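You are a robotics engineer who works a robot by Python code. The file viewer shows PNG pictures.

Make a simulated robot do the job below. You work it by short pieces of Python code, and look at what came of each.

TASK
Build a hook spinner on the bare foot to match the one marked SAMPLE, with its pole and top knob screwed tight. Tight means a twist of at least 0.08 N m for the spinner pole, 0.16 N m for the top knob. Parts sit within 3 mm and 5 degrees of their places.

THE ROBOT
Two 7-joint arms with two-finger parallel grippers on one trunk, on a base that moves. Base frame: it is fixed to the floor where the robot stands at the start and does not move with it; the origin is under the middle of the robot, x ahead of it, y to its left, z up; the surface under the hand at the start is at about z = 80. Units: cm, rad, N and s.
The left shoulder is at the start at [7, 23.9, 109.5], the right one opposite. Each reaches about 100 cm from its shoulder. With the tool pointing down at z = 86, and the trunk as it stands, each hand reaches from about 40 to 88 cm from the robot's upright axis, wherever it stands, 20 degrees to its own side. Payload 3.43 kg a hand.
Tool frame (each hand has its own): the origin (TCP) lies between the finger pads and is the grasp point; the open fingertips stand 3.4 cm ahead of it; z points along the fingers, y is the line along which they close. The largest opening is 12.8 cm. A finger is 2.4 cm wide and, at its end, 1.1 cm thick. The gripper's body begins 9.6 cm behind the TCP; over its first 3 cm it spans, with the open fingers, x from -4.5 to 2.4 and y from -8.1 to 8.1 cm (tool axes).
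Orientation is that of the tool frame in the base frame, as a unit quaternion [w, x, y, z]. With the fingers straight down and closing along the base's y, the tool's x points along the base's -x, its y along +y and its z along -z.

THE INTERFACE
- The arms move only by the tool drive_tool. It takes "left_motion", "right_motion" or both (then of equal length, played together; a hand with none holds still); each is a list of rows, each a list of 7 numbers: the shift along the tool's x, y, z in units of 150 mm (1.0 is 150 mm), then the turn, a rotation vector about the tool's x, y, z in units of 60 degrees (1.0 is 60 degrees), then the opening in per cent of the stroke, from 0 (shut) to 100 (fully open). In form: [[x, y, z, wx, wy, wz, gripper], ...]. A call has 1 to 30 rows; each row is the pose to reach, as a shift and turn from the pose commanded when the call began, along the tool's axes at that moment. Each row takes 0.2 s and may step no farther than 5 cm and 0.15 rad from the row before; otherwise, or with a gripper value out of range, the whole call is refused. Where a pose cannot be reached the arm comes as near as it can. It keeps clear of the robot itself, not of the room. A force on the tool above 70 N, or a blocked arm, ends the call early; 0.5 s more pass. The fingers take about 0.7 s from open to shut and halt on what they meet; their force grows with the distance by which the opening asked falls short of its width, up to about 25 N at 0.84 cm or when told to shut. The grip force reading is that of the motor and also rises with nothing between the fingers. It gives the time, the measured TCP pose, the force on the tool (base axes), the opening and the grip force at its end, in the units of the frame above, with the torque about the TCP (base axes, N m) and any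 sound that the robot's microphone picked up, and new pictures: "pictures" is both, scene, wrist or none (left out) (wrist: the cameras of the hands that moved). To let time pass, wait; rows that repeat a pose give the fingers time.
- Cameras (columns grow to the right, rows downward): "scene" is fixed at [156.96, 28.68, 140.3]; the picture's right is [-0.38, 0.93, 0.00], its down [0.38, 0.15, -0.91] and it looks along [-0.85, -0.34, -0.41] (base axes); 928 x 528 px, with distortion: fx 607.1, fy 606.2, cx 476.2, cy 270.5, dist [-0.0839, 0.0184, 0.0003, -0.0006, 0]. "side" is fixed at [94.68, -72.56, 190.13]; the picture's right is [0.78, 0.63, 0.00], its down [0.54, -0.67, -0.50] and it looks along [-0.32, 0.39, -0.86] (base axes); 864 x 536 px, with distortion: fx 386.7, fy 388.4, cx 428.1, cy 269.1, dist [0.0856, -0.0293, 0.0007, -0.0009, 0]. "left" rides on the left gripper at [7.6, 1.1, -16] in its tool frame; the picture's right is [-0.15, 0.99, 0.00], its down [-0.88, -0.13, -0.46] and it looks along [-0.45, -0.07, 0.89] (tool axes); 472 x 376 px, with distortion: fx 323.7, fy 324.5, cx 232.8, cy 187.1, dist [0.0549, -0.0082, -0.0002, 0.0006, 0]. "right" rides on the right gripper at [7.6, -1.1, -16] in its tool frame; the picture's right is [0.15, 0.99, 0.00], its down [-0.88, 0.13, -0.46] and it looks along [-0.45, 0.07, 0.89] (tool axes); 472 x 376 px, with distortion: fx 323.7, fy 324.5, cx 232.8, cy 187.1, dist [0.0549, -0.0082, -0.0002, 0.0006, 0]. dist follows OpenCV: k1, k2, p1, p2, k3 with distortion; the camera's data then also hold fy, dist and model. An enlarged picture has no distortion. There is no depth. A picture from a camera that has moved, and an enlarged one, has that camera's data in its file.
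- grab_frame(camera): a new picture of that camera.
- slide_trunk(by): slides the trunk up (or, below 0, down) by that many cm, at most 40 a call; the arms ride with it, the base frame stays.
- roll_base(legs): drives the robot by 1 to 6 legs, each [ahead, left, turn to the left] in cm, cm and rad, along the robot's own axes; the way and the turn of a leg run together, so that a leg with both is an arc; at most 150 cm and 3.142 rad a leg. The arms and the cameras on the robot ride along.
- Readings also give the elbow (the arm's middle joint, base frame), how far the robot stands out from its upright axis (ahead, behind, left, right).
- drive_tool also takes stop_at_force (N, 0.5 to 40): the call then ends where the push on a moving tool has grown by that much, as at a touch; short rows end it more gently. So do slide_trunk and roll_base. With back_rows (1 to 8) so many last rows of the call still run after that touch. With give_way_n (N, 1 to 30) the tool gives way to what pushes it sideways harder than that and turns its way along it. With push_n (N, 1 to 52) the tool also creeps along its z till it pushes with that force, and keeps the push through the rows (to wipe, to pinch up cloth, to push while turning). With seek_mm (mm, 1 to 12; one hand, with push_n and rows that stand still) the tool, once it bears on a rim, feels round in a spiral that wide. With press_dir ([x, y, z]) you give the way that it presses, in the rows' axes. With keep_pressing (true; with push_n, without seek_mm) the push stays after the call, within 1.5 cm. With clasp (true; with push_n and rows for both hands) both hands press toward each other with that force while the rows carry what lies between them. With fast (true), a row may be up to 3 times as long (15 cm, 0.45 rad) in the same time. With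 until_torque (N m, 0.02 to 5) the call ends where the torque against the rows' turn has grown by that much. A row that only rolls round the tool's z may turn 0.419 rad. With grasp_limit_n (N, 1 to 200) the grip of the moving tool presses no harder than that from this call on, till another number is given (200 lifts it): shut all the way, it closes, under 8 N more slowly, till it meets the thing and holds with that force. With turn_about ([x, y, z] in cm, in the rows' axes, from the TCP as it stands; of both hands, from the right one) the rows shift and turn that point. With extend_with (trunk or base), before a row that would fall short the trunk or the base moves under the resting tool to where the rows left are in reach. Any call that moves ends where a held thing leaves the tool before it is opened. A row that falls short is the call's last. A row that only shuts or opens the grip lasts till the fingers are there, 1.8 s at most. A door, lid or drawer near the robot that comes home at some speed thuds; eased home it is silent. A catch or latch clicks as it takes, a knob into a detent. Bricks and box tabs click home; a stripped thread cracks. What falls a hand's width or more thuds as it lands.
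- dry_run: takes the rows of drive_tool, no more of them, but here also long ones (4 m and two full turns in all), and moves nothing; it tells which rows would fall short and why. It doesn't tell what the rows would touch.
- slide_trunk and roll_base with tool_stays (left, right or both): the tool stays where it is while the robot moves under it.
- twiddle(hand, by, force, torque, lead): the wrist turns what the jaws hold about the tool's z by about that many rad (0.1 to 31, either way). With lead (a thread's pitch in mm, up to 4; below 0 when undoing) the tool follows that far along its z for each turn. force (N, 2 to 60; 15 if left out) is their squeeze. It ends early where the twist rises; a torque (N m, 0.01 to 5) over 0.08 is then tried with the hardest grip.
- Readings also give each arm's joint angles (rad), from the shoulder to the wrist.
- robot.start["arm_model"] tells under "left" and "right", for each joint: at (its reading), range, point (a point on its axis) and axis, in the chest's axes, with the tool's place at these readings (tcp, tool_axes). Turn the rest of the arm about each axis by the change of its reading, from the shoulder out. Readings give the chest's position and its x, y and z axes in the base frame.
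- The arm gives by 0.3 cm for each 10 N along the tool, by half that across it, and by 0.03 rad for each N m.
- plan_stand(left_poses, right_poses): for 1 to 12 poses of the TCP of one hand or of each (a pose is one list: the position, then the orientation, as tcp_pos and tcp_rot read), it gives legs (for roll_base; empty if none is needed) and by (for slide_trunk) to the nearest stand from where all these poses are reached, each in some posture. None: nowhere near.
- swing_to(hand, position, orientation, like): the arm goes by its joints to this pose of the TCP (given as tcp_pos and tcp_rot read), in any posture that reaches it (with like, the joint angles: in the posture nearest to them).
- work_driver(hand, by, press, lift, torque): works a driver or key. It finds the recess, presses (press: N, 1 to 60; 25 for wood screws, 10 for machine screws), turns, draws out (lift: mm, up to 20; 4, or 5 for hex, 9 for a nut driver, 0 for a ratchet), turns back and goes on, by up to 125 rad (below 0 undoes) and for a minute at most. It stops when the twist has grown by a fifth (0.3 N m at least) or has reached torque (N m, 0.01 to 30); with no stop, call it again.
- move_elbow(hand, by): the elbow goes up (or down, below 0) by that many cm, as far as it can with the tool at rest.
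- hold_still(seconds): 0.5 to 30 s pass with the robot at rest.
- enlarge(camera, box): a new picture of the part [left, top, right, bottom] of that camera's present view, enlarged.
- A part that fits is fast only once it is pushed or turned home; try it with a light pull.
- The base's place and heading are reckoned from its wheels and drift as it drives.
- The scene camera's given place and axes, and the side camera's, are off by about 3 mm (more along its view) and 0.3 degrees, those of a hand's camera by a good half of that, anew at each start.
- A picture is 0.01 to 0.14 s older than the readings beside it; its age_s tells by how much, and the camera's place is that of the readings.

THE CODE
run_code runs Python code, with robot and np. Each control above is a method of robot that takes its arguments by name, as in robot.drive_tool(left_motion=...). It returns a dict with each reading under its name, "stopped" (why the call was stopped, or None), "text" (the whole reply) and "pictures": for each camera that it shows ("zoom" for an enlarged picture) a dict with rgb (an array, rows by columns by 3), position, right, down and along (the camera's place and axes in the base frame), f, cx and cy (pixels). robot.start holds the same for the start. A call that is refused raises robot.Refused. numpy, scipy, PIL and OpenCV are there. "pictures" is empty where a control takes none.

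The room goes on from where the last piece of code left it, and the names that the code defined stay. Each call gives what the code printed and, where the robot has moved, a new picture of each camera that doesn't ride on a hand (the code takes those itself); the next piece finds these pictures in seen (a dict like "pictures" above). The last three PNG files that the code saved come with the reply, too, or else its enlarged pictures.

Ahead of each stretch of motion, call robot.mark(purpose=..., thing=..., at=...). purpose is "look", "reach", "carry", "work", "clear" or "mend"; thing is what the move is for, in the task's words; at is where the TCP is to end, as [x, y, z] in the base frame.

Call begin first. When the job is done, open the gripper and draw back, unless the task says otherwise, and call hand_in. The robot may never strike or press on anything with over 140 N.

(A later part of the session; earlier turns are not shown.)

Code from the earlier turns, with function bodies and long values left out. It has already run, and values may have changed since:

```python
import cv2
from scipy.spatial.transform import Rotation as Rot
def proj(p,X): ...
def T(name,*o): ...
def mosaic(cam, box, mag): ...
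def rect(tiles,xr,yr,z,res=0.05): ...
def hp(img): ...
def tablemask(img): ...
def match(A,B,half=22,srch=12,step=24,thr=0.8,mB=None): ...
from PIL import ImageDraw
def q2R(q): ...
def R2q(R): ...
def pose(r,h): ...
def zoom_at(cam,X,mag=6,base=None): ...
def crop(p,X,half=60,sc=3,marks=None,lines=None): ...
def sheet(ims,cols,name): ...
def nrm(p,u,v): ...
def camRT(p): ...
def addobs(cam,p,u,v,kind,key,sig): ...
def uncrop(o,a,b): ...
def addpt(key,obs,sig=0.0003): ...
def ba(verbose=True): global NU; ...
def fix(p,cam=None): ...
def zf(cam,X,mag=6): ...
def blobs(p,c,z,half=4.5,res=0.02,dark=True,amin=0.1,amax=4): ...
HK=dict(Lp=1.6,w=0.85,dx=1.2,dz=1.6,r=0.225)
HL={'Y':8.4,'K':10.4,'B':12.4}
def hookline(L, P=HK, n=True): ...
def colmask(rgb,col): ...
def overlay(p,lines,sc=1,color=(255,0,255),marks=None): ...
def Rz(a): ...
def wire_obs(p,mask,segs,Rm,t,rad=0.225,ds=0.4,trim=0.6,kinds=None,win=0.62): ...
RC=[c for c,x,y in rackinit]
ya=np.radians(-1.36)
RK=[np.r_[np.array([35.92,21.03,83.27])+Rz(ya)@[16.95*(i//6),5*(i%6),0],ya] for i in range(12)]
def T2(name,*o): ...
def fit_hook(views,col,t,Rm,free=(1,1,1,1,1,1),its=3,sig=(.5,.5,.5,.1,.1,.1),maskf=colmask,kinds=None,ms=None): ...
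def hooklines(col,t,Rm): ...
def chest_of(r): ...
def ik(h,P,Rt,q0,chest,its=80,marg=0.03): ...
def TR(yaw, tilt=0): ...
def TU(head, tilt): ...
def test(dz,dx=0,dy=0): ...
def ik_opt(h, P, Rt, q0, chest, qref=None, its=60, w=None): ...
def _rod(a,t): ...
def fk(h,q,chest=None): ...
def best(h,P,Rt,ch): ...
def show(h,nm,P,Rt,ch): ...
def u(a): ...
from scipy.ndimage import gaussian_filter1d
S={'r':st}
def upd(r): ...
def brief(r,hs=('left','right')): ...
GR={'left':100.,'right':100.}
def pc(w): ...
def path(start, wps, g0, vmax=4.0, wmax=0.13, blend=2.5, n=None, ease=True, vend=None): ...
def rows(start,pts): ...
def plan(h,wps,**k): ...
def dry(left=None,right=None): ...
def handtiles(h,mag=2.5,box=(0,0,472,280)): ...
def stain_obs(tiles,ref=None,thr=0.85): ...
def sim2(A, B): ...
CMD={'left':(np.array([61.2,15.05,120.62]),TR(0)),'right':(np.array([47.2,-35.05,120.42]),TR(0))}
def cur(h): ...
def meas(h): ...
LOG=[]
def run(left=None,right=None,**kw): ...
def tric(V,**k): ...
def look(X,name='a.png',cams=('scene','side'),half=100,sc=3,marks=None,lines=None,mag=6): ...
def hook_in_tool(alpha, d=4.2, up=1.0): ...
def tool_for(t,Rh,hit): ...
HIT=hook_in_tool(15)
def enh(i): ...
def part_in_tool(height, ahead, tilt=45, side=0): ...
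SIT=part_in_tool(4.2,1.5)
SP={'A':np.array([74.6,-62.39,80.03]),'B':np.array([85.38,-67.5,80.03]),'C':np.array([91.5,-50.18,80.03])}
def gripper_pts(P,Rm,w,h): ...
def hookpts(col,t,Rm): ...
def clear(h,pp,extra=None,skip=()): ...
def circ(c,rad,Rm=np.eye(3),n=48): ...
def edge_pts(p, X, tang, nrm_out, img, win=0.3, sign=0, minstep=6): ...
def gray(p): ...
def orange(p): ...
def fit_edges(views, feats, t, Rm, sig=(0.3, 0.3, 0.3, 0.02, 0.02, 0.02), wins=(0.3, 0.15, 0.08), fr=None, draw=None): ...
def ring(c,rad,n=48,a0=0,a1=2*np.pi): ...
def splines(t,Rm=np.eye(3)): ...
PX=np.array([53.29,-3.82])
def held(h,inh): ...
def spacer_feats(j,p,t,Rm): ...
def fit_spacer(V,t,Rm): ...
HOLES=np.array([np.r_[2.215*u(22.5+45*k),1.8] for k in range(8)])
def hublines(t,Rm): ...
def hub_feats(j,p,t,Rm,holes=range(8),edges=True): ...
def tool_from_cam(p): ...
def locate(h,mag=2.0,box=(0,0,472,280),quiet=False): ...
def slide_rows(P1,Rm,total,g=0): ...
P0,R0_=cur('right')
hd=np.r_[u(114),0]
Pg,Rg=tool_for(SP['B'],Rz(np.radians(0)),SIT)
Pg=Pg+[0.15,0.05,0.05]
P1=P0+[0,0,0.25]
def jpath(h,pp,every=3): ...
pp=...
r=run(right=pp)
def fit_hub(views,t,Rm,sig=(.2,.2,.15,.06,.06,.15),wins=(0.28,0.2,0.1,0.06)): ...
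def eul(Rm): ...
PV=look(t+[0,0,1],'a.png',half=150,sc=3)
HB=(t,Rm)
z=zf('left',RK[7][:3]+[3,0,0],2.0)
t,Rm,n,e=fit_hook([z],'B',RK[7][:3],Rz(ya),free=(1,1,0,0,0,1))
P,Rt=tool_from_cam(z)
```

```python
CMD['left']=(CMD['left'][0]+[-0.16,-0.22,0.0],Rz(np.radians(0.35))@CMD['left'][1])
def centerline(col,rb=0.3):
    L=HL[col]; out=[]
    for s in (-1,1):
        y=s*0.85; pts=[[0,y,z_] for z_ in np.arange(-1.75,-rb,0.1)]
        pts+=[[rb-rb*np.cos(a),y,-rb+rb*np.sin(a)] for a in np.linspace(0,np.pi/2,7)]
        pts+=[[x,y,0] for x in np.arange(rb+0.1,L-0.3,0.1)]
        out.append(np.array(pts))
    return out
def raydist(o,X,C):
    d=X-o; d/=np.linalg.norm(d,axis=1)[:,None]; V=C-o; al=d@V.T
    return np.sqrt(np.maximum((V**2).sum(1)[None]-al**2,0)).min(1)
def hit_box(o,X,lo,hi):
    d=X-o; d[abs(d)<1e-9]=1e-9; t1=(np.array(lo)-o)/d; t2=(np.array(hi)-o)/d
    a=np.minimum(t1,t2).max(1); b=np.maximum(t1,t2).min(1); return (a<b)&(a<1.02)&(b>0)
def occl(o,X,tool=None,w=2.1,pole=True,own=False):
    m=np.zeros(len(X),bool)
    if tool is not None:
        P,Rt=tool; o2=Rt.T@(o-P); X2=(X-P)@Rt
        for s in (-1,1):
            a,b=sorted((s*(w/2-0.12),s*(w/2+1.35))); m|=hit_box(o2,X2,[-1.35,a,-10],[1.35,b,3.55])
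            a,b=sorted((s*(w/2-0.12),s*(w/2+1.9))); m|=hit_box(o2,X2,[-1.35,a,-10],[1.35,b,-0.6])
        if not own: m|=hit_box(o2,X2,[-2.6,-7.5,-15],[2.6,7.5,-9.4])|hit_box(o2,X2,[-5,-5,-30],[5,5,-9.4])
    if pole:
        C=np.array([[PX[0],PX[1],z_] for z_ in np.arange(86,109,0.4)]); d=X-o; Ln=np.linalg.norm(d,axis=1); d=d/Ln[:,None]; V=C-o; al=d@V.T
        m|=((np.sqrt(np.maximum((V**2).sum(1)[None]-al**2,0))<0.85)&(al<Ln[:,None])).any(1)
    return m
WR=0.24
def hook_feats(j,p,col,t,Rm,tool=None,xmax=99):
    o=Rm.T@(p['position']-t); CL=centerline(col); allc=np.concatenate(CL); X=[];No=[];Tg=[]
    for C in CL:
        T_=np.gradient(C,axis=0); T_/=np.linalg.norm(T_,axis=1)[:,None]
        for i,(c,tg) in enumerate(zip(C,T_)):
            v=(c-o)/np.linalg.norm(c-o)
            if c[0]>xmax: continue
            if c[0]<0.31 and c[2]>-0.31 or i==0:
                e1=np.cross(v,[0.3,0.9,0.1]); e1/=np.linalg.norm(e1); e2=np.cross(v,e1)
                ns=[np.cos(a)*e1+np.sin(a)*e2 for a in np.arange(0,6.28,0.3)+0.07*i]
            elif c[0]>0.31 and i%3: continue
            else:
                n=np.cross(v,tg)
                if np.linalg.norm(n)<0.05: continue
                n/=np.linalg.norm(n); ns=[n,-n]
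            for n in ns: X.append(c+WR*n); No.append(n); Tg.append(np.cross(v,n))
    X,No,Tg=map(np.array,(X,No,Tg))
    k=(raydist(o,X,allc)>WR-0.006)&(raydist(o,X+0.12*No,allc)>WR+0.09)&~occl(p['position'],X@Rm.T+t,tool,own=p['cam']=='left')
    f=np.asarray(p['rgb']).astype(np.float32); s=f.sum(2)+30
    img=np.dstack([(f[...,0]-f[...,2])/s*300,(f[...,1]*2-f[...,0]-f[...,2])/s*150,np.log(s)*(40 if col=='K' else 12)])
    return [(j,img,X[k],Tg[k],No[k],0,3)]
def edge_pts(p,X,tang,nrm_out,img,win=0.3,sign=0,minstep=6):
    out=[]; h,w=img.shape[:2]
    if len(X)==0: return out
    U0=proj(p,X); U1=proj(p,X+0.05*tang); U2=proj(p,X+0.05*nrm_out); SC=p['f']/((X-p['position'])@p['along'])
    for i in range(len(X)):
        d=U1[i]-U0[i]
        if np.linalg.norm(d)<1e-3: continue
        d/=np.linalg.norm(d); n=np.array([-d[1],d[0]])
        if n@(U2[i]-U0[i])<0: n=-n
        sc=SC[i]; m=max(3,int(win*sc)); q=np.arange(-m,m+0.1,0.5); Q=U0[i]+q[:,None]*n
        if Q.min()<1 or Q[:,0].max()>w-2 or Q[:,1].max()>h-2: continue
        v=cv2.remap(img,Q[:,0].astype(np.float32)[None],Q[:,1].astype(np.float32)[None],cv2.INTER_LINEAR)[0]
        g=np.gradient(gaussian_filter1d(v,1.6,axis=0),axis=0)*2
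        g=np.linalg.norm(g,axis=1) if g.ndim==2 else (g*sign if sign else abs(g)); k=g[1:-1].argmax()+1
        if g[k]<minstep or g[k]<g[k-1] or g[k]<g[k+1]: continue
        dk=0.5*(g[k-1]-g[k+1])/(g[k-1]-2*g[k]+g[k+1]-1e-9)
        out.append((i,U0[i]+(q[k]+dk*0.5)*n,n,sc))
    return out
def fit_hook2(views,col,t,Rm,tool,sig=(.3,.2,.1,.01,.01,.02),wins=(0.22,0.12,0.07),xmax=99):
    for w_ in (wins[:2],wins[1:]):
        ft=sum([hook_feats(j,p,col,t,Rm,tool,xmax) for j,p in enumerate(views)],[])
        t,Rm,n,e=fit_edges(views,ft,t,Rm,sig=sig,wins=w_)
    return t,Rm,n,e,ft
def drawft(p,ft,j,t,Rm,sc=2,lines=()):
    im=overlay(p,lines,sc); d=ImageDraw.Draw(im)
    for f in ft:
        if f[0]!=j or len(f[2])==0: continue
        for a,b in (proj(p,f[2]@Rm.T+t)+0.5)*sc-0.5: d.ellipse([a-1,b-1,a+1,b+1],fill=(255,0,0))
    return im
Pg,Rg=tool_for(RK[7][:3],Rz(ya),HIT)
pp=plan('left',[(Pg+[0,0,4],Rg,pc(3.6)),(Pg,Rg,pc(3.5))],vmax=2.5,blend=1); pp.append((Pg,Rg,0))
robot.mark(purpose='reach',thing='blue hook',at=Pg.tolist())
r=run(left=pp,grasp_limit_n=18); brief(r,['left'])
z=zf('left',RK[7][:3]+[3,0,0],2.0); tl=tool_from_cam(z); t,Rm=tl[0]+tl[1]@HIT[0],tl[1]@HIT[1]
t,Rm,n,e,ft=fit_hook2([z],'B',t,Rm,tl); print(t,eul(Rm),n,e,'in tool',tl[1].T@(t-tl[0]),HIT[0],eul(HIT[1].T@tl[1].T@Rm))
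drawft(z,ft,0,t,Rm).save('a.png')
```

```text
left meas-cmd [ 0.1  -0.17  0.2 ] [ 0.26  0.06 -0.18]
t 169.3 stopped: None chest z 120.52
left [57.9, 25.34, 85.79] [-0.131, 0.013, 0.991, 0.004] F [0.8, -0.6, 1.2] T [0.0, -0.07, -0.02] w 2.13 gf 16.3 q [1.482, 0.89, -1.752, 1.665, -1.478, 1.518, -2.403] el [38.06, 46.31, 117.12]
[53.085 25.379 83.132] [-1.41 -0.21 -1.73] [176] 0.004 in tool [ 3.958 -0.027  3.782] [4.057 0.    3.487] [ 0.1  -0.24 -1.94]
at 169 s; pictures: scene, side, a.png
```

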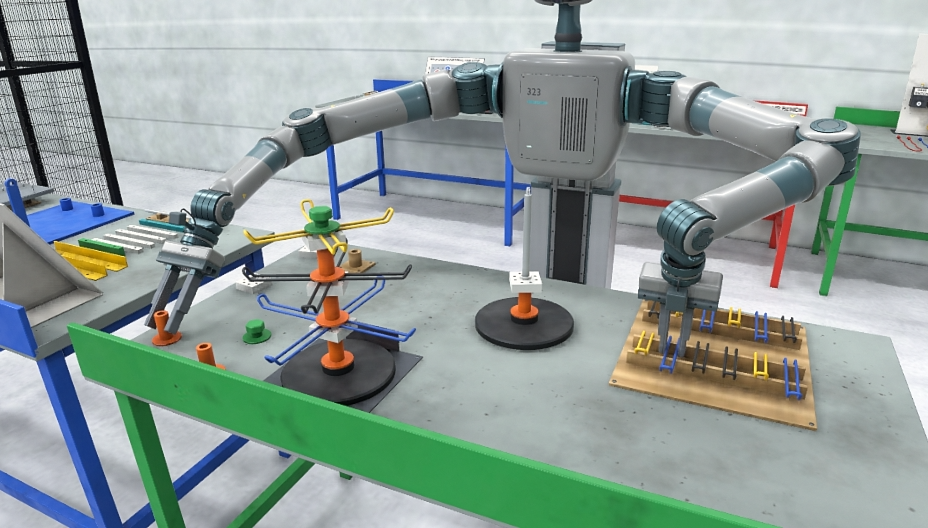

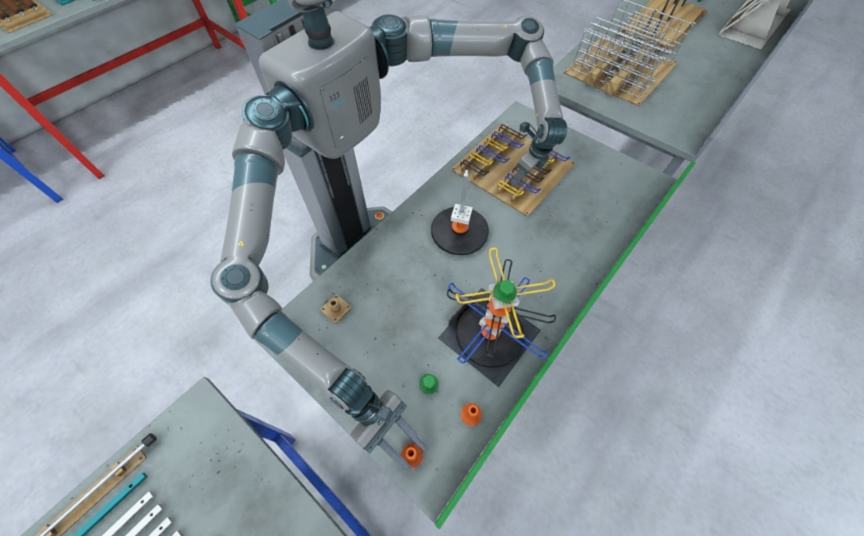

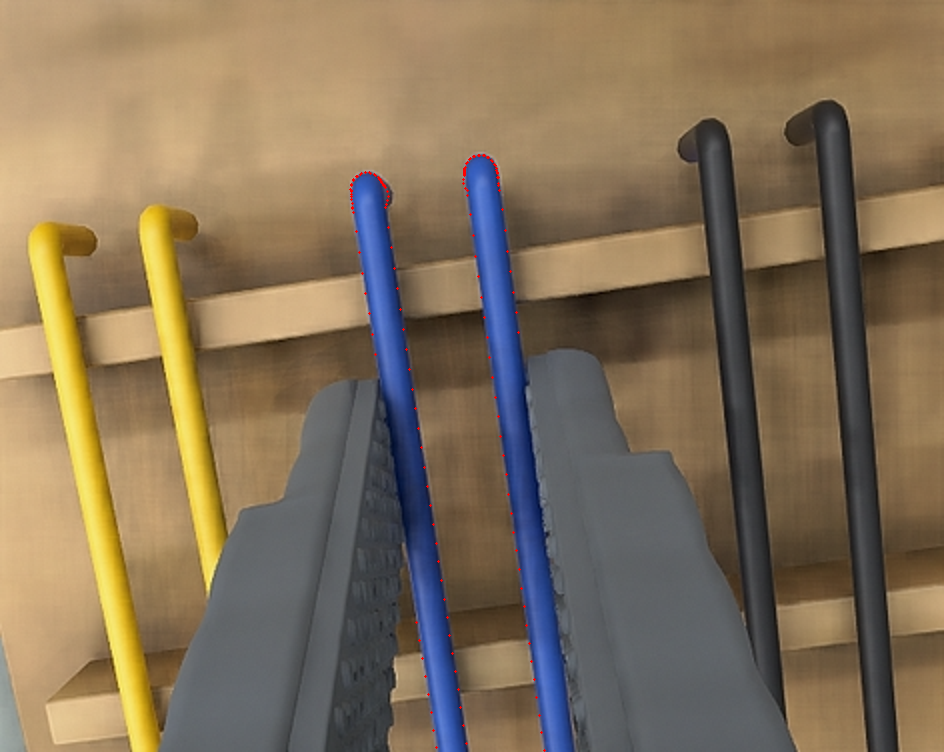

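```python
INH=(np.array([3.98,-0.02,3.68]),HIT[1])
def slot(hb,k):
    t,Rm=hb; Rk=Rm@Rz(k*np.pi/2); return t+Rk@[2.047,0,1.8+WR],Rk
def near_slot(hb,a):
    return min((slot(hb,k) for k in range(4)),key=lambda s:-s[1][:2,0]@u(a))
def polar(a,rad,z_,inh): return tool_for(np.r_[PX+rad*u(a),z_],Rz(np.radians(a)),inh)
def carry_path(inh,a,tgt,hover=2.55):
    # a: unwrapped heading of the slot; the hook goes round the pole with its pins toward it
    P0,R0_=cur('left'); t,Rk=tgt; zc=t[2]+5.0; W=[]
    W.append((P0+[0,0,6.0],R0_,0))
    def at(pos_a,rad,head,z_): return (*tool_for(np.r_[PX+rad*u(pos_a),z_],Rz(np.radians(head)),inh),0)
    if a<0:
        W+=[at(55,10,-5,zc+0.5),at(0,6.5,a*0.55,zc+0.3)]
    elif a<70:
        W+=[at(a+35,8,a*0.8,zc+0.3)]
    elif a<160:
        W+=[at(98,10,a*0.82,zc+0.3)]
    else:
        W+=[at(105,14,a*0.45,zc+0.8),at(150,7,a*0.8,zc+0.3)]
    W.append((*tool_for(t+Rk@[0.9,0,0]+[0,0,4.6],Rk,inh),0))
    W.append((*tool_for(t+Rk@[0,0,hover],Rk,inh),0))
    return plan('left',W,vmax=3.6,wmax=0.14,blend=1.8)
tgt=near_slot(HB,24); pp=carry_path(INH,24,tgt)
hkx=hookpts('B',INH[0],INH[1]); clear('left',pp,hkx); dry(left=pp)
print([(P+Rm@INH[0]).round(1).tolist() for P,Rm,g in pp])
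robot.mark(purpose='carry',thing='blue hook',at=pp[-1][0].tolist())
r=run(left=pp); brief(r,['left'])
def hover_views():
    P,Rt=cur('left'); X=P+Rt@INH[0]
    return [zf('scene',X),zf('side',X),zf('left',X+[0,0,-1],2.2)]
HV=hover_views(); tl=tool_from_cam(HV[2]); t,Rm=cur('left')[0]+cur('left')[1]@INH[0],cur('left')[1]@INH[1]
ims=[crop(p,t,150,3,lines=hooklines('B',t,Rm)+hublines(*HB)[:8])[0] for p in HV[:2]]; sheet(ims,2,'a.png'); overlay(HV[2],hublines(*HB)[:8],2).save('b.png')
```

```text
clearance {'sample': (14.8, 12), 'pole': (2.2, 12)} lowest 82.98 rows 13
every row is in reach
[[53.0, 25.6, 84.0], [53.0, 25.6, 86.4], [53.2, 24.5, 89.0], [53.7, 21.7, 90.3], [54.4, 18.3, 91.3], [55.0, 15.0, 92.4], [55.6, 11.7, 93.4], [56.3, 8.4, 94.4], [56.9, 5.1, 95.4], [57.0, 1.8, 95.9], [56.2, -1.3, 95.4], [55.5, -2.7, 94.1], [55.2, -3.0, 93.4]]
left meas-cmd [-0.07  0.16 -0.02] [-0.13  0.2  -0.43]
t 173.3 stopped: None chest z 119.48
left [59.49, -0.9, 95.89] [-0.13, -0.202, 0.97, -0.027] F [-0.4, 0.5, -0.4] T [0.02, -0.02, -0.02] w 2.13 gf 15.9 q [1.621, 0.471, -1.665, 1.646, -1.267, 1.496, -1.58] el [48.54, 31.33, 121.22]
at 173 s; pictures: scene, side, a.png, b.png
```

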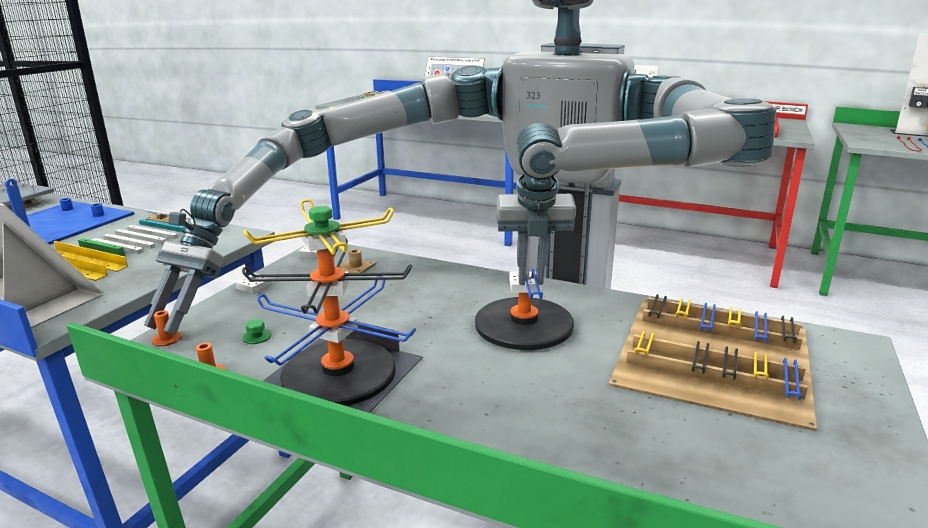

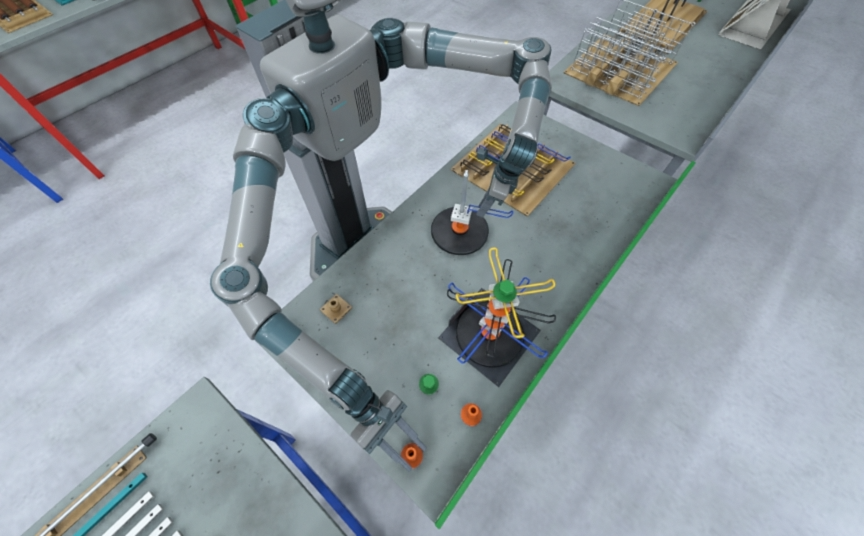

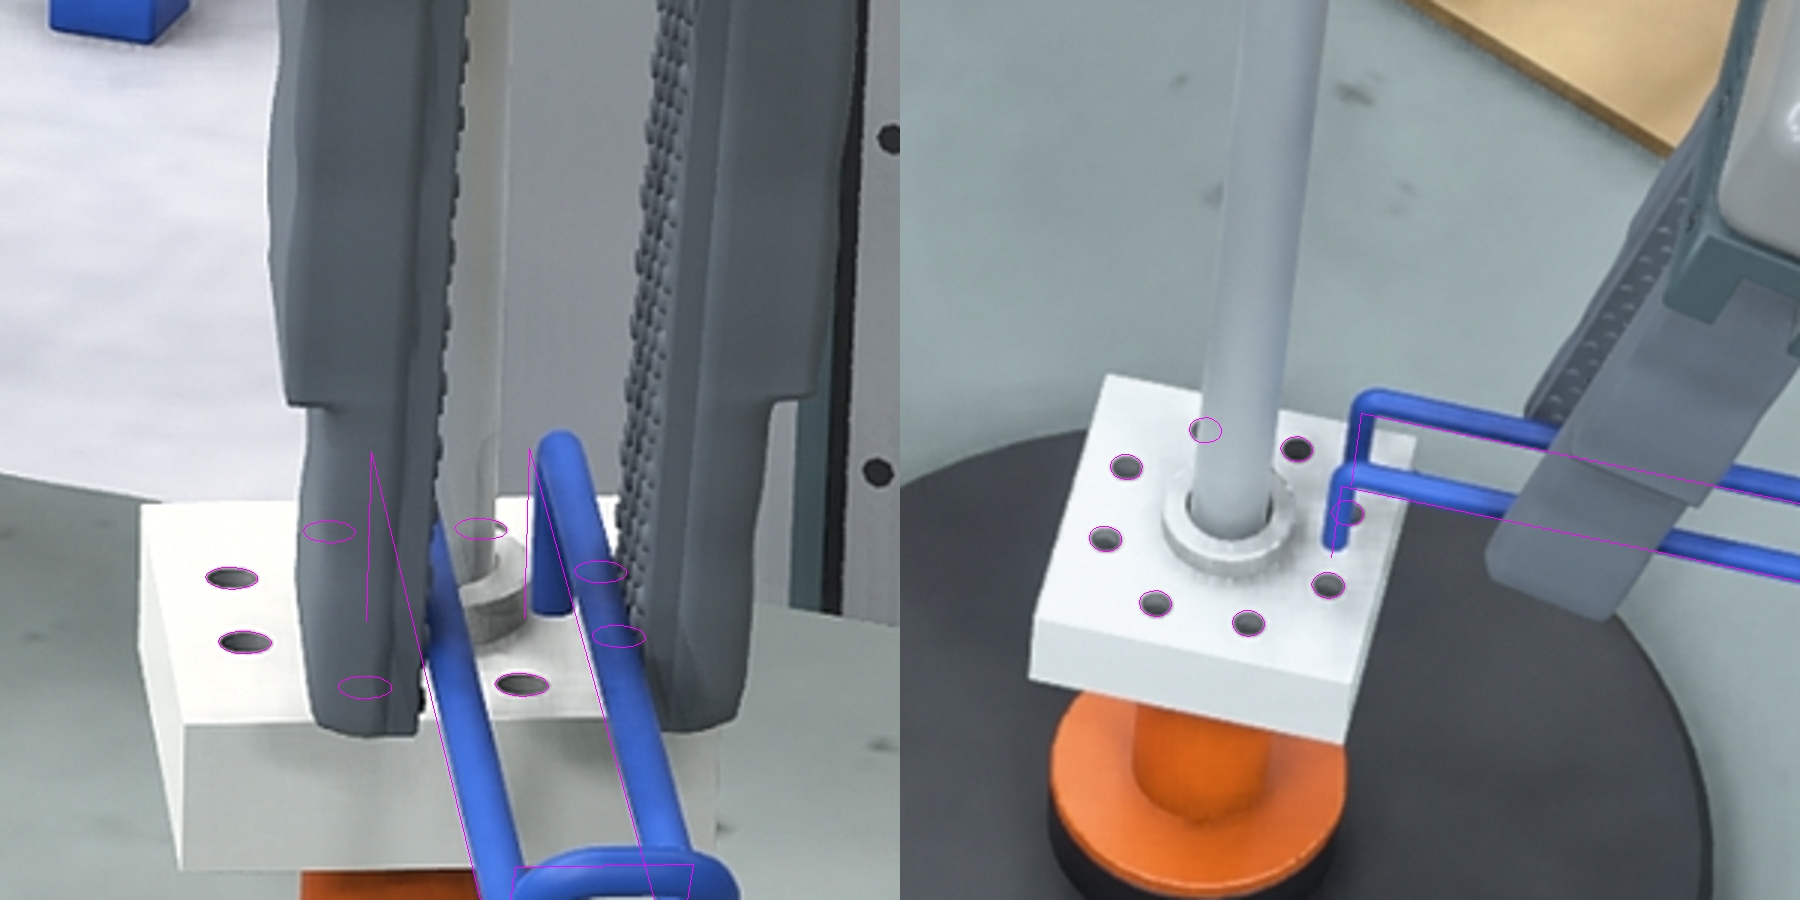

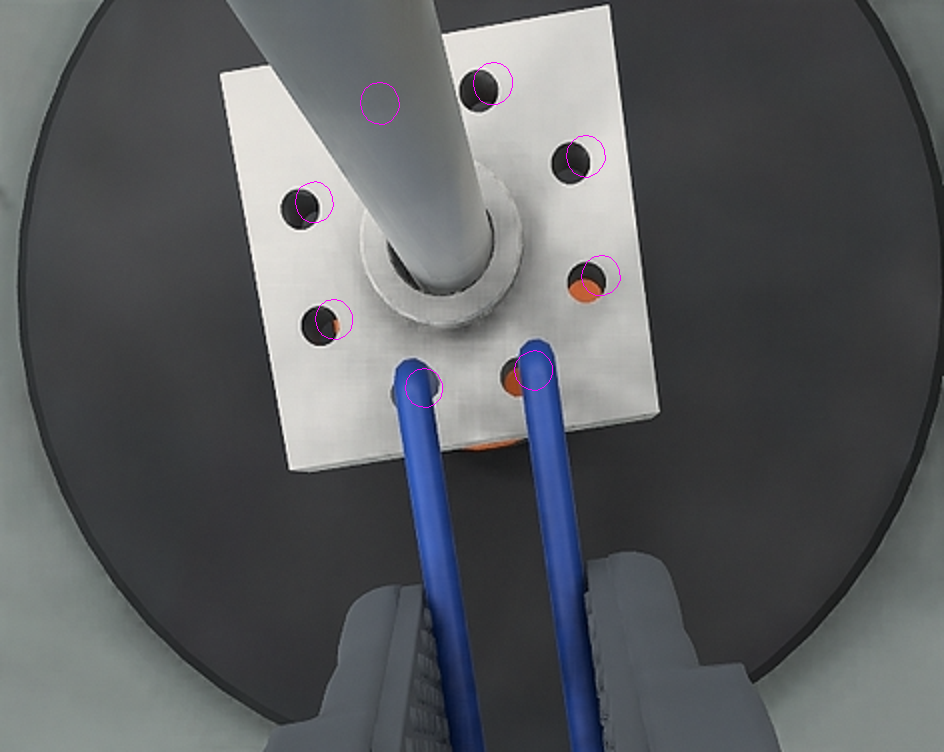

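```python
PLACED=[]   # (col,t,R) of the hooks in the current tier
def wire_occl(o,X,hooks):
    m=np.zeros(len(X),bool)
    for col,t,Rm in hooks:
        C=np.concatenate([np.linspace(a,b,max(2,int(np.linalg.norm(b-a)/0.12))) for a,b,_ in hookline(HL[col])])@Rm.T+t
        m|=raydist(o,X,C)<WR+0.1
    return m
def hub_feats2(j,p,t,Rm,tool=None,hooks=()):
    g=gray(p); o=p['position']; F=[]; c=Rm.T@(o-t)
    fs=[(*ring(h_,0.288,16),1,4) for h_ in HOLES]
    s_=np.linspace(-2.6,2.6,14)
    for k in range(4):
        Rk=Rz(k*np.pi/2); E=np.c_[np.full(14,2.9),s_,np.full(14,1.8)]@Rk.T
        fs.append((E,np.tile(Rk[:,1],(14,1)),np.tile(Rk[:,0],(14,1)),-1,4))
        if (Rk.T@c)[0]>6: fs.append((E-[0,0,1.8],np.tile(Rk[:,1],(14,1)),np.tile(Rk[:,0],(14,1)),0,4))
    col_=np.array([[0,0,z_] for z_ in (1.8,2.1,2.4)])@Rm.T+t
    for X,Tg,No,sn,ms in fs:
        W=X@Rm.T+t; k=~(occl(o,W,tool,own=p['cam']=='left')|wire_occl(o,W,hooks))
        k&=~((raydist(o,W,col_)<1.2)&((W-t)[:,:2]@(o-t)[:2]<0)&(X[:,2]>1))
        if k.any(): F.append((j,g,X[k],Tg[k],No[k],sn,ms))
    return F
def fit_hub2(views,t,Rm,tool=None,hooks=(),sig=(.15,.15,.1,.04,.04,.1),wins=((0.28,0.2),(0.12,0.07))):
    for w_ in wins:
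        hk=hooks
        ft=sum([hub_feats2(j,p,t,Rm,tool,hk) for j,p in enumerate(views)],[])
        t,Rm,n,e=fit_edges(views,ft,t,Rm,sig=sig,wins=w_)
    return t,Rm,sum(n),e,ft
def moved(p,dR,dt):
    q=dict(p); q.update(position=dR@p['position']+dt,right=dR@p['right'],down=dR@p['down'],along=dR@p['along']); return q
HK['Lp']=1.9
def measure(col,a,HV=None,show=True,refit=True):
    global HB,HH,HVs
    HV=HV or hover_views(); HVs=HV; tl=tool_from_cam(HV[2])
    t,Rm=tl[0]+tl[1]@INH[0],tl[1]@INH[1]
    t,Rm,n0,e0,ft=fit_hook2([HV[2]],col,t,Rm,tl,sig=(.15,.1,.03,.01,.005,.01),xmax=7)      # hook in the hand camera
    if refit:
        hb=fit_hub2(HV[:2],*HB,tool=meas('left'),hooks=[(col,*held('left',INH))]+PLACED,sig=(.05,.05,.05,.02,.02,.03)); HB=hb[:2]
    h2=fit_hub2([HV[2]],*HB,tool=tl,hooks=[(col,t,Rm)]+PLACED,sig=(.3,.3,.08,.002,.002,.006),wins=((0.4,0.25),(0.12,0.07)))
    dR=HB[1]@h2[1].T; dt=HB[0]-dR@h2[0]; hc=moved(HV[2],dR,dt); tl2=(dR@tl[0]+dt,dR@tl[1])
    t1,R1=dR@t+dt,dR@Rm
    V=[HV[0],HV[1],hc]
    t2,R2,n,e,ft=fit_hook2(V,col,t1,R1,tl2,sig=(.1,.1,.15,.03,.02,.01),wins=(0.2,0.1,0.06))
    ts,Rs=near_slot(HB,a); HH=(t2,R2)
    tip=lambda t,Rm: Rs.T@(t+Rm@[0,0,-1.9]-ts)+[0,0,WR]
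    print('hub',HB[0],eul(HB[1]),hb[2:4] if refit else '','handcam',h2[2:4],'true-cmd',(tl2[0]-cur('left')[0]).round(2))
    print('tip in slot frame: hand only',tip(t1,R1),'all',tip(t2,R2),'rot',eul(Rs.T@R2),n,e,'inh',tl2[1].T@(t2-tl2[0]))
    if show:
        ims=[]
        for j,p in enumerate(V):
            im=drawft(p,ft,j,t2,R2,2,lines=hublines(*HB)[:8]); uu,vv=proj(p,ts+[0,0,0.8])[0]*2; hw=300
            ims.append(im.crop((int(uu-hw),int(vv-hw),int(uu+hw),int(vv+hw))))
        sheet(ims,3,'a.png')
    return ts,Rs,tl2
ts,Rs,tl2=measure('B',24,HV)
```

```text
hub [53.315 -3.854 88.795] [23.97 -0.1  -0.01] (265, 0.007) handcam (117, 0.004) true-cmd [-0.11  0.25  0.11]
tip in slot frame: hand only [-0.017  0.293  0.994] all [-0.016  0.3    0.933] rot [-0.21  0.52  0.09] [134, 191, 139] 0.01 inh [ 3.952 -0.029  3.752]
at 173 s; pictures: a.png
```

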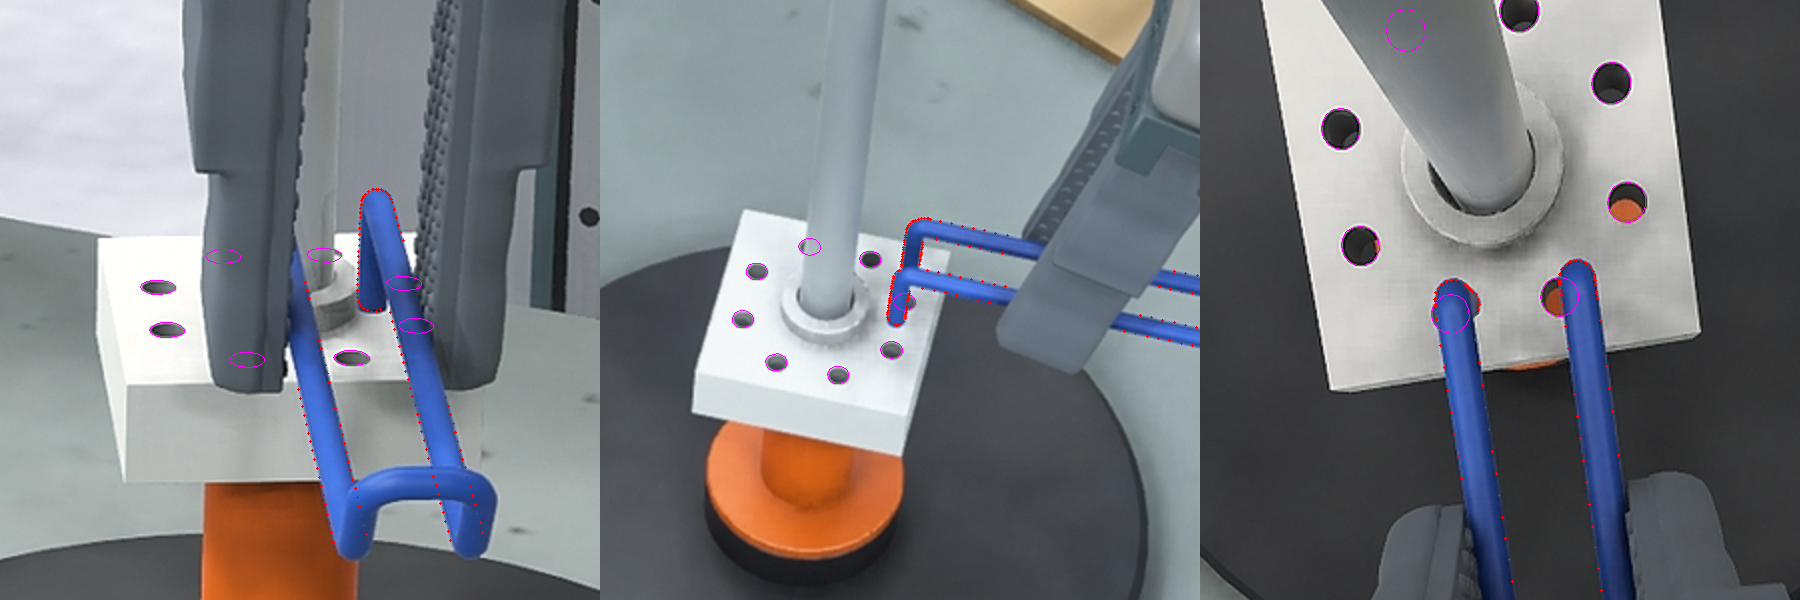

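```python
def insert_rows(ts,Rs,extra=0.12,g=0):
    t2,R2=HH; P0,R0_=cur('left'); dR=Rs@R2.T; zs=Rs[:,2]
    # move the hook's frame onto the slot's axis
    h0=(t2-ts)@zs; inh=(tl2[1].T@(t2-tl2[0]),tl2[1].T@R2); out=[]
    gap=h0-1.9+WR
    hs=[h0-gap*0.35,h0-gap+0.22,h0-gap-0.05,h0-gap-0.3,h0-gap-0.65,0.6,0.3,0.1,-extra]
    for h_ in hs:
        P,Rt=tool_for(ts+zs*h_,Rs,inh); out.append((P0+P-tl2[0],Rt@tl2[1].T@R0_,g))
    return out
def run(left=None,right=None,**kw):
    a={}
    if left is not None: a['left_motion']=rows(cur('left'),left)
    if right is not None: a['right_motion']=rows(cur('right'),right)
    r=upd(robot.drive_tool(**a,**kw))
    for h,m in (('left',left),('right',right)):
        if m is None: continue
        GR[h]=m[-1][2]
        if r['stopped']:
            print('STOP',r['stopped'])
            import re
            k=re.search(r'row (\d+)',r['stopped']); P,Rm=meas(h)
            if k and 'row\'s line' in r['stopped']:
                k=int(k.group(1))-1; A=CMD[h][0] if k==0 else m[k-1][0]; B=m[k][0]; d=B-A; s=np.clip((P-BIAS[h]-A)@d/(d@d+1e-9),-1.5,1)
                CMD[h]=(A+s*d,m[k][1].copy()); GR[h]=m[k][2]
            else: CMD[h]=(P,Rm)
        elif 'push_n' in kw or 'give_way_n' in kw: CMD[h]=meas(h)
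        else: CMD[h]=(m[-1][0].copy(),m[-1][1].copy())
        P,Rm=meas(h); d=P-CMD[h][0]; a_=Rot.from_matrix(Rm@CMD[h][1].T).as_rotvec(); LOG.append((h,CMD[h],d,a_))
        print(h,'meas-cmd',d.round(2),np.degrees(a_).round(2),'F',r[h+'_wrist_force'],'T',r[h+'_wrist_torque'],'w',r[h+'_grip_width'],'t',r['time_s'])
    return r
BIAS={'left':np.zeros(3),'right':np.zeros(3)}
pp=insert_rows(ts,Rs); print([(p[0]-cur('left')[0]).round(2).tolist() for p in pp])
robot.mark(purpose='carry',thing='blue hook',at=pp[-1][0].tolist())
r=run(left=pp,stop_at_force=3)
ts,Rs,tl2=measure('B',24)
```

```text
[[0.09, -0.26, -0.28], [0.09, -0.26, -0.67], [0.09, -0.26, -0.94], [0.09, -0.26, -1.19], [0.09, -0.26, -1.54], [0.09, -0.26, -1.95], [0.09, -0.26, -2.25], [0.09, -0.26, -2.45], [0.09, -0.26, -2.67]]
left meas-cmd [-0.11  0.08  0.06] [ 0.    0.42 -0.09] F [-0.6, -0.1, 1.4] T [0.01, 0.07, -0.03] w 2.13 t 175.4
hub [53.219 -3.865 88.804] [22.58  0.68  0.08] (187, 0.008) handcam (100, 0.003) true-cmd [-0.14  0.18  0.22]
tip in slot frame: hand only [-0.006 -0.092 -1.572] all [ 0.011 -0.062 -1.645] rot [ 1.57 -0.58 -0.54] [112, 137, 148] 0.008 inh [ 3.965 -0.032  3.762]
at 176 s; pictures: scene, side, a.png
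```

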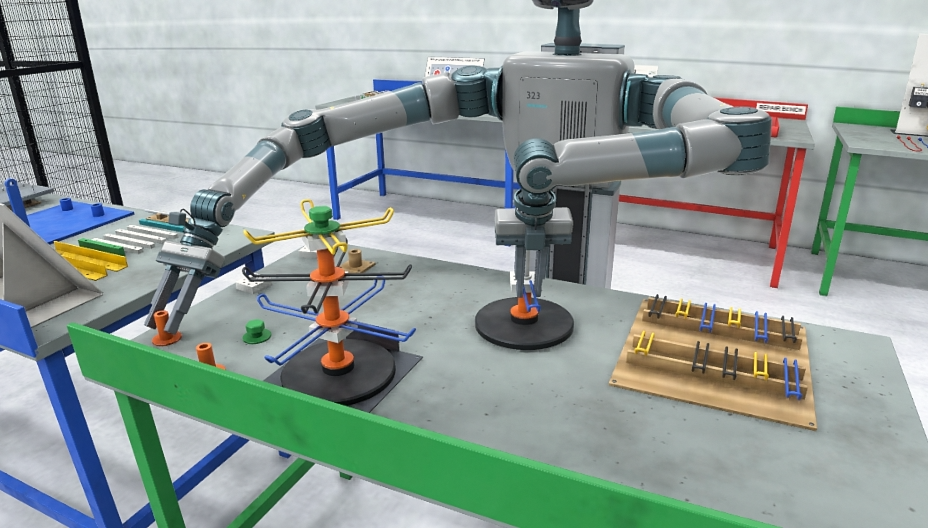

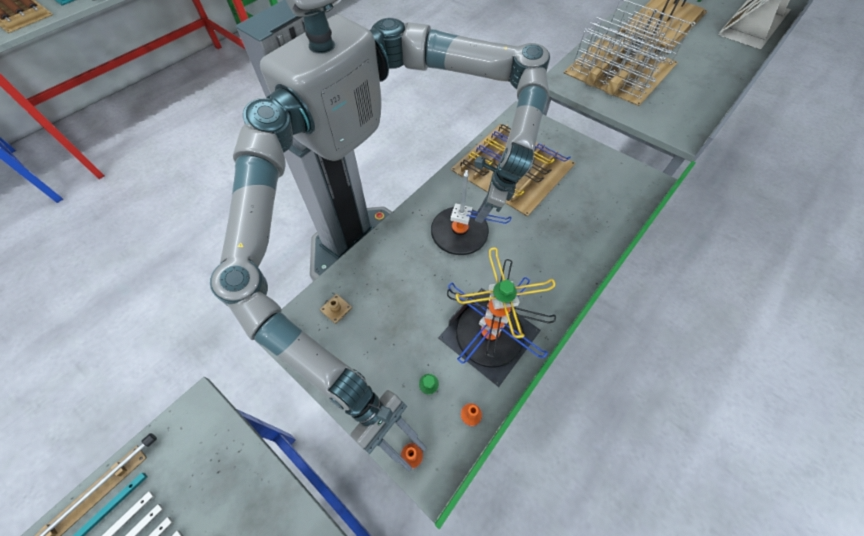

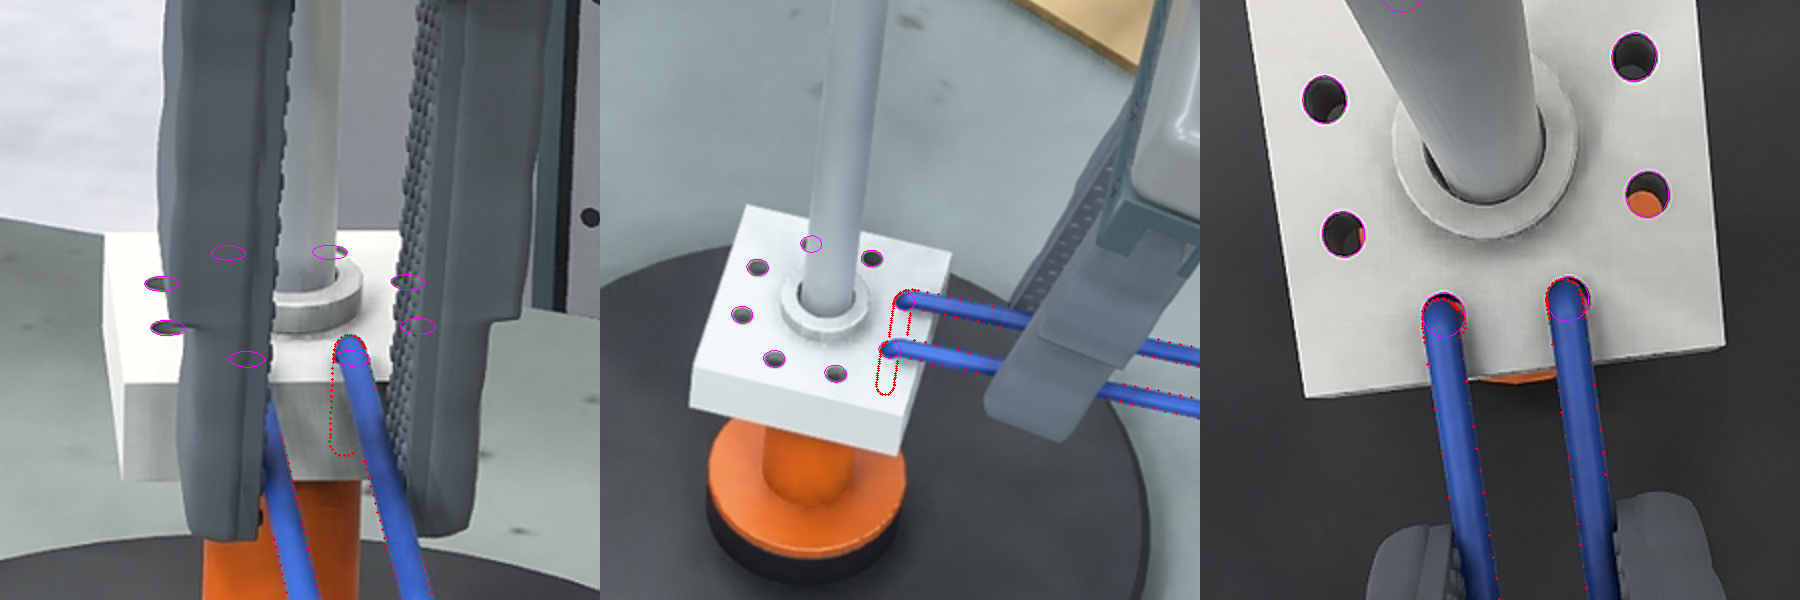

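```python
def return_path(a,i,hit,off=(0,0.1,-0.1)):
    P0,R0_=cur('left'); Pg,Rg=tool_for(RK[i][:3]+off,Rz(ya),hit); al=np.degrees(np.arccos(-R0_[2,2])); al2=np.degrees(np.arccos(-Rg[2,2]))
    zc=P0[2]+4.5; W=[(P0+[0,0,4.0]+np.r_[u(a),0]*0.8,R0_,pc(3.6))]
    def at(pos_a,rad,head,z_): return (np.r_[PX+rad*u(pos_a),z_],TR(head,-(al+al2)/2),pc(3.6))
    if a<0: W+=[at(0,11,a*0.6,zc),at(60,15,a*0.2,zc)]
    elif a<70: W+=[at(a+50,14,a*0.6,zc)]
    elif a<160: W+=[at(105,18,a*0.6,zc)]
    else: W+=[at(150,13,a*0.75,zc),at(110,22,a*0.4,min(zc,100))]
    W+=[(Pg+[0,0,6.5],Rg,pc(3.6)),(Pg,Rg,pc(3.5))]
    return plan('left',W,vmax=3.8,wmax=0.145,blend=1.7)+[(Pg,Rg,0)]
def fetch(a,i,hit,dryonly=False):
    global INH
    name={'B':'blue','K':'black','Y':'yellow'}
    pp=return_path(a,i,hit); clear('left',pp[:-1]); d=dry(left=pp)
    if dryonly or 'every row' not in d['text'] or len(pp)>30: return pp
    P0,R0_=cur('left')
    robot.mark(purpose='clear',thing=name[LAST]+' hook',at=P0.tolist())
    r=run(left=[(P0,R0_,pc(3.6))])
    robot.mark(purpose='reach',thing=name[RC[i]]+' hook',at=pp[-1][0].tolist())
    r=run(left=pp,grasp_limit_n=18); print(r['left_joint angles'],r['left_grip_force'])
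    inhand(i,hit)
def inhand(i,hit):
    global INH,zh
    zh=zf('left',RK[i][:3]+[3,0,0],2.0); tl=tool_from_cam(zh); t,Rm=tl[0]+tl[1]@hit[0],tl[1]@hit[1]
    t,Rm,n,e,ft=fit_hook2([zh],RC[i],t,Rm,tl,sig=(.3,.2,.15,.003,.005,.02),wins=(0.3,0.15,0.07))
    INH=(tl[1].T@(t-tl[0]),hit[1]); print('in hand',INH[0],'nominal',hit[0],eul(hit[1].T@tl[1].T@Rm),n,e)
    drawft(zh,ft,0,t,Rm,1).save('c.png')
def see_hub(name='b.png',big=True):
    global HB
    V=[zf('scene',HB[0]+[0,0,1]),zf('side',HB[0]+[0,0,1])]
    hb=fit_hub2(V,*HB,hooks=PLACED,sig=(.15,.15,.1,.06,.06,.15),wins=((0.45,0.3),(0.25,0.15),(0.1,0.07))); HB=hb[:2]
    print('hub',HB[0],eul(HB[1]),'tilt',np.degrees(np.arccos(HB[1][2,2])).round(2),hb[2:4])
    sheet([overlay(p,hublines(*HB)) for p in V],2,name); return V
PLACED=[('B',ts,Rs)]; LAST='B'
fetch(24,2,HIT); V=see_hub()
```

```text
clearance {'sample': (14.2, 0), 'pole': (3.2, 0)} lowest 81.89 rows 15
every row is in reach
left meas-cmd [-0.26  0.15  0.08] [-0.07  0.06 -0.29] F [0.1, 0.6, 0.6] T [0.04, -0.03, 0.0] w 3.63 t 176.1
left meas-cmd [0.02 0.24 0.13] [ 0.13  0.17 -0.28] F [-0.2, -0.7, 1.4] T [-0.03, 0.02, -0.02] w 2.11 t 180.7
[1.422, 1.274, -1.749, 2.157, -1.59, 1.501, -2.29] 15.5
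in hand [ 3.929 -0.014  3.62 ] nominal [4.057 0.    3.487] [-0.11  0.02 -0.1 ] [171] 0.002
hub [53.23  -3.869 88.873] [23.24  3.12 -0.92] tilt 3.25 (278, 0.006)
at 181 s; pictures: scene, side, c.png, b.png
```

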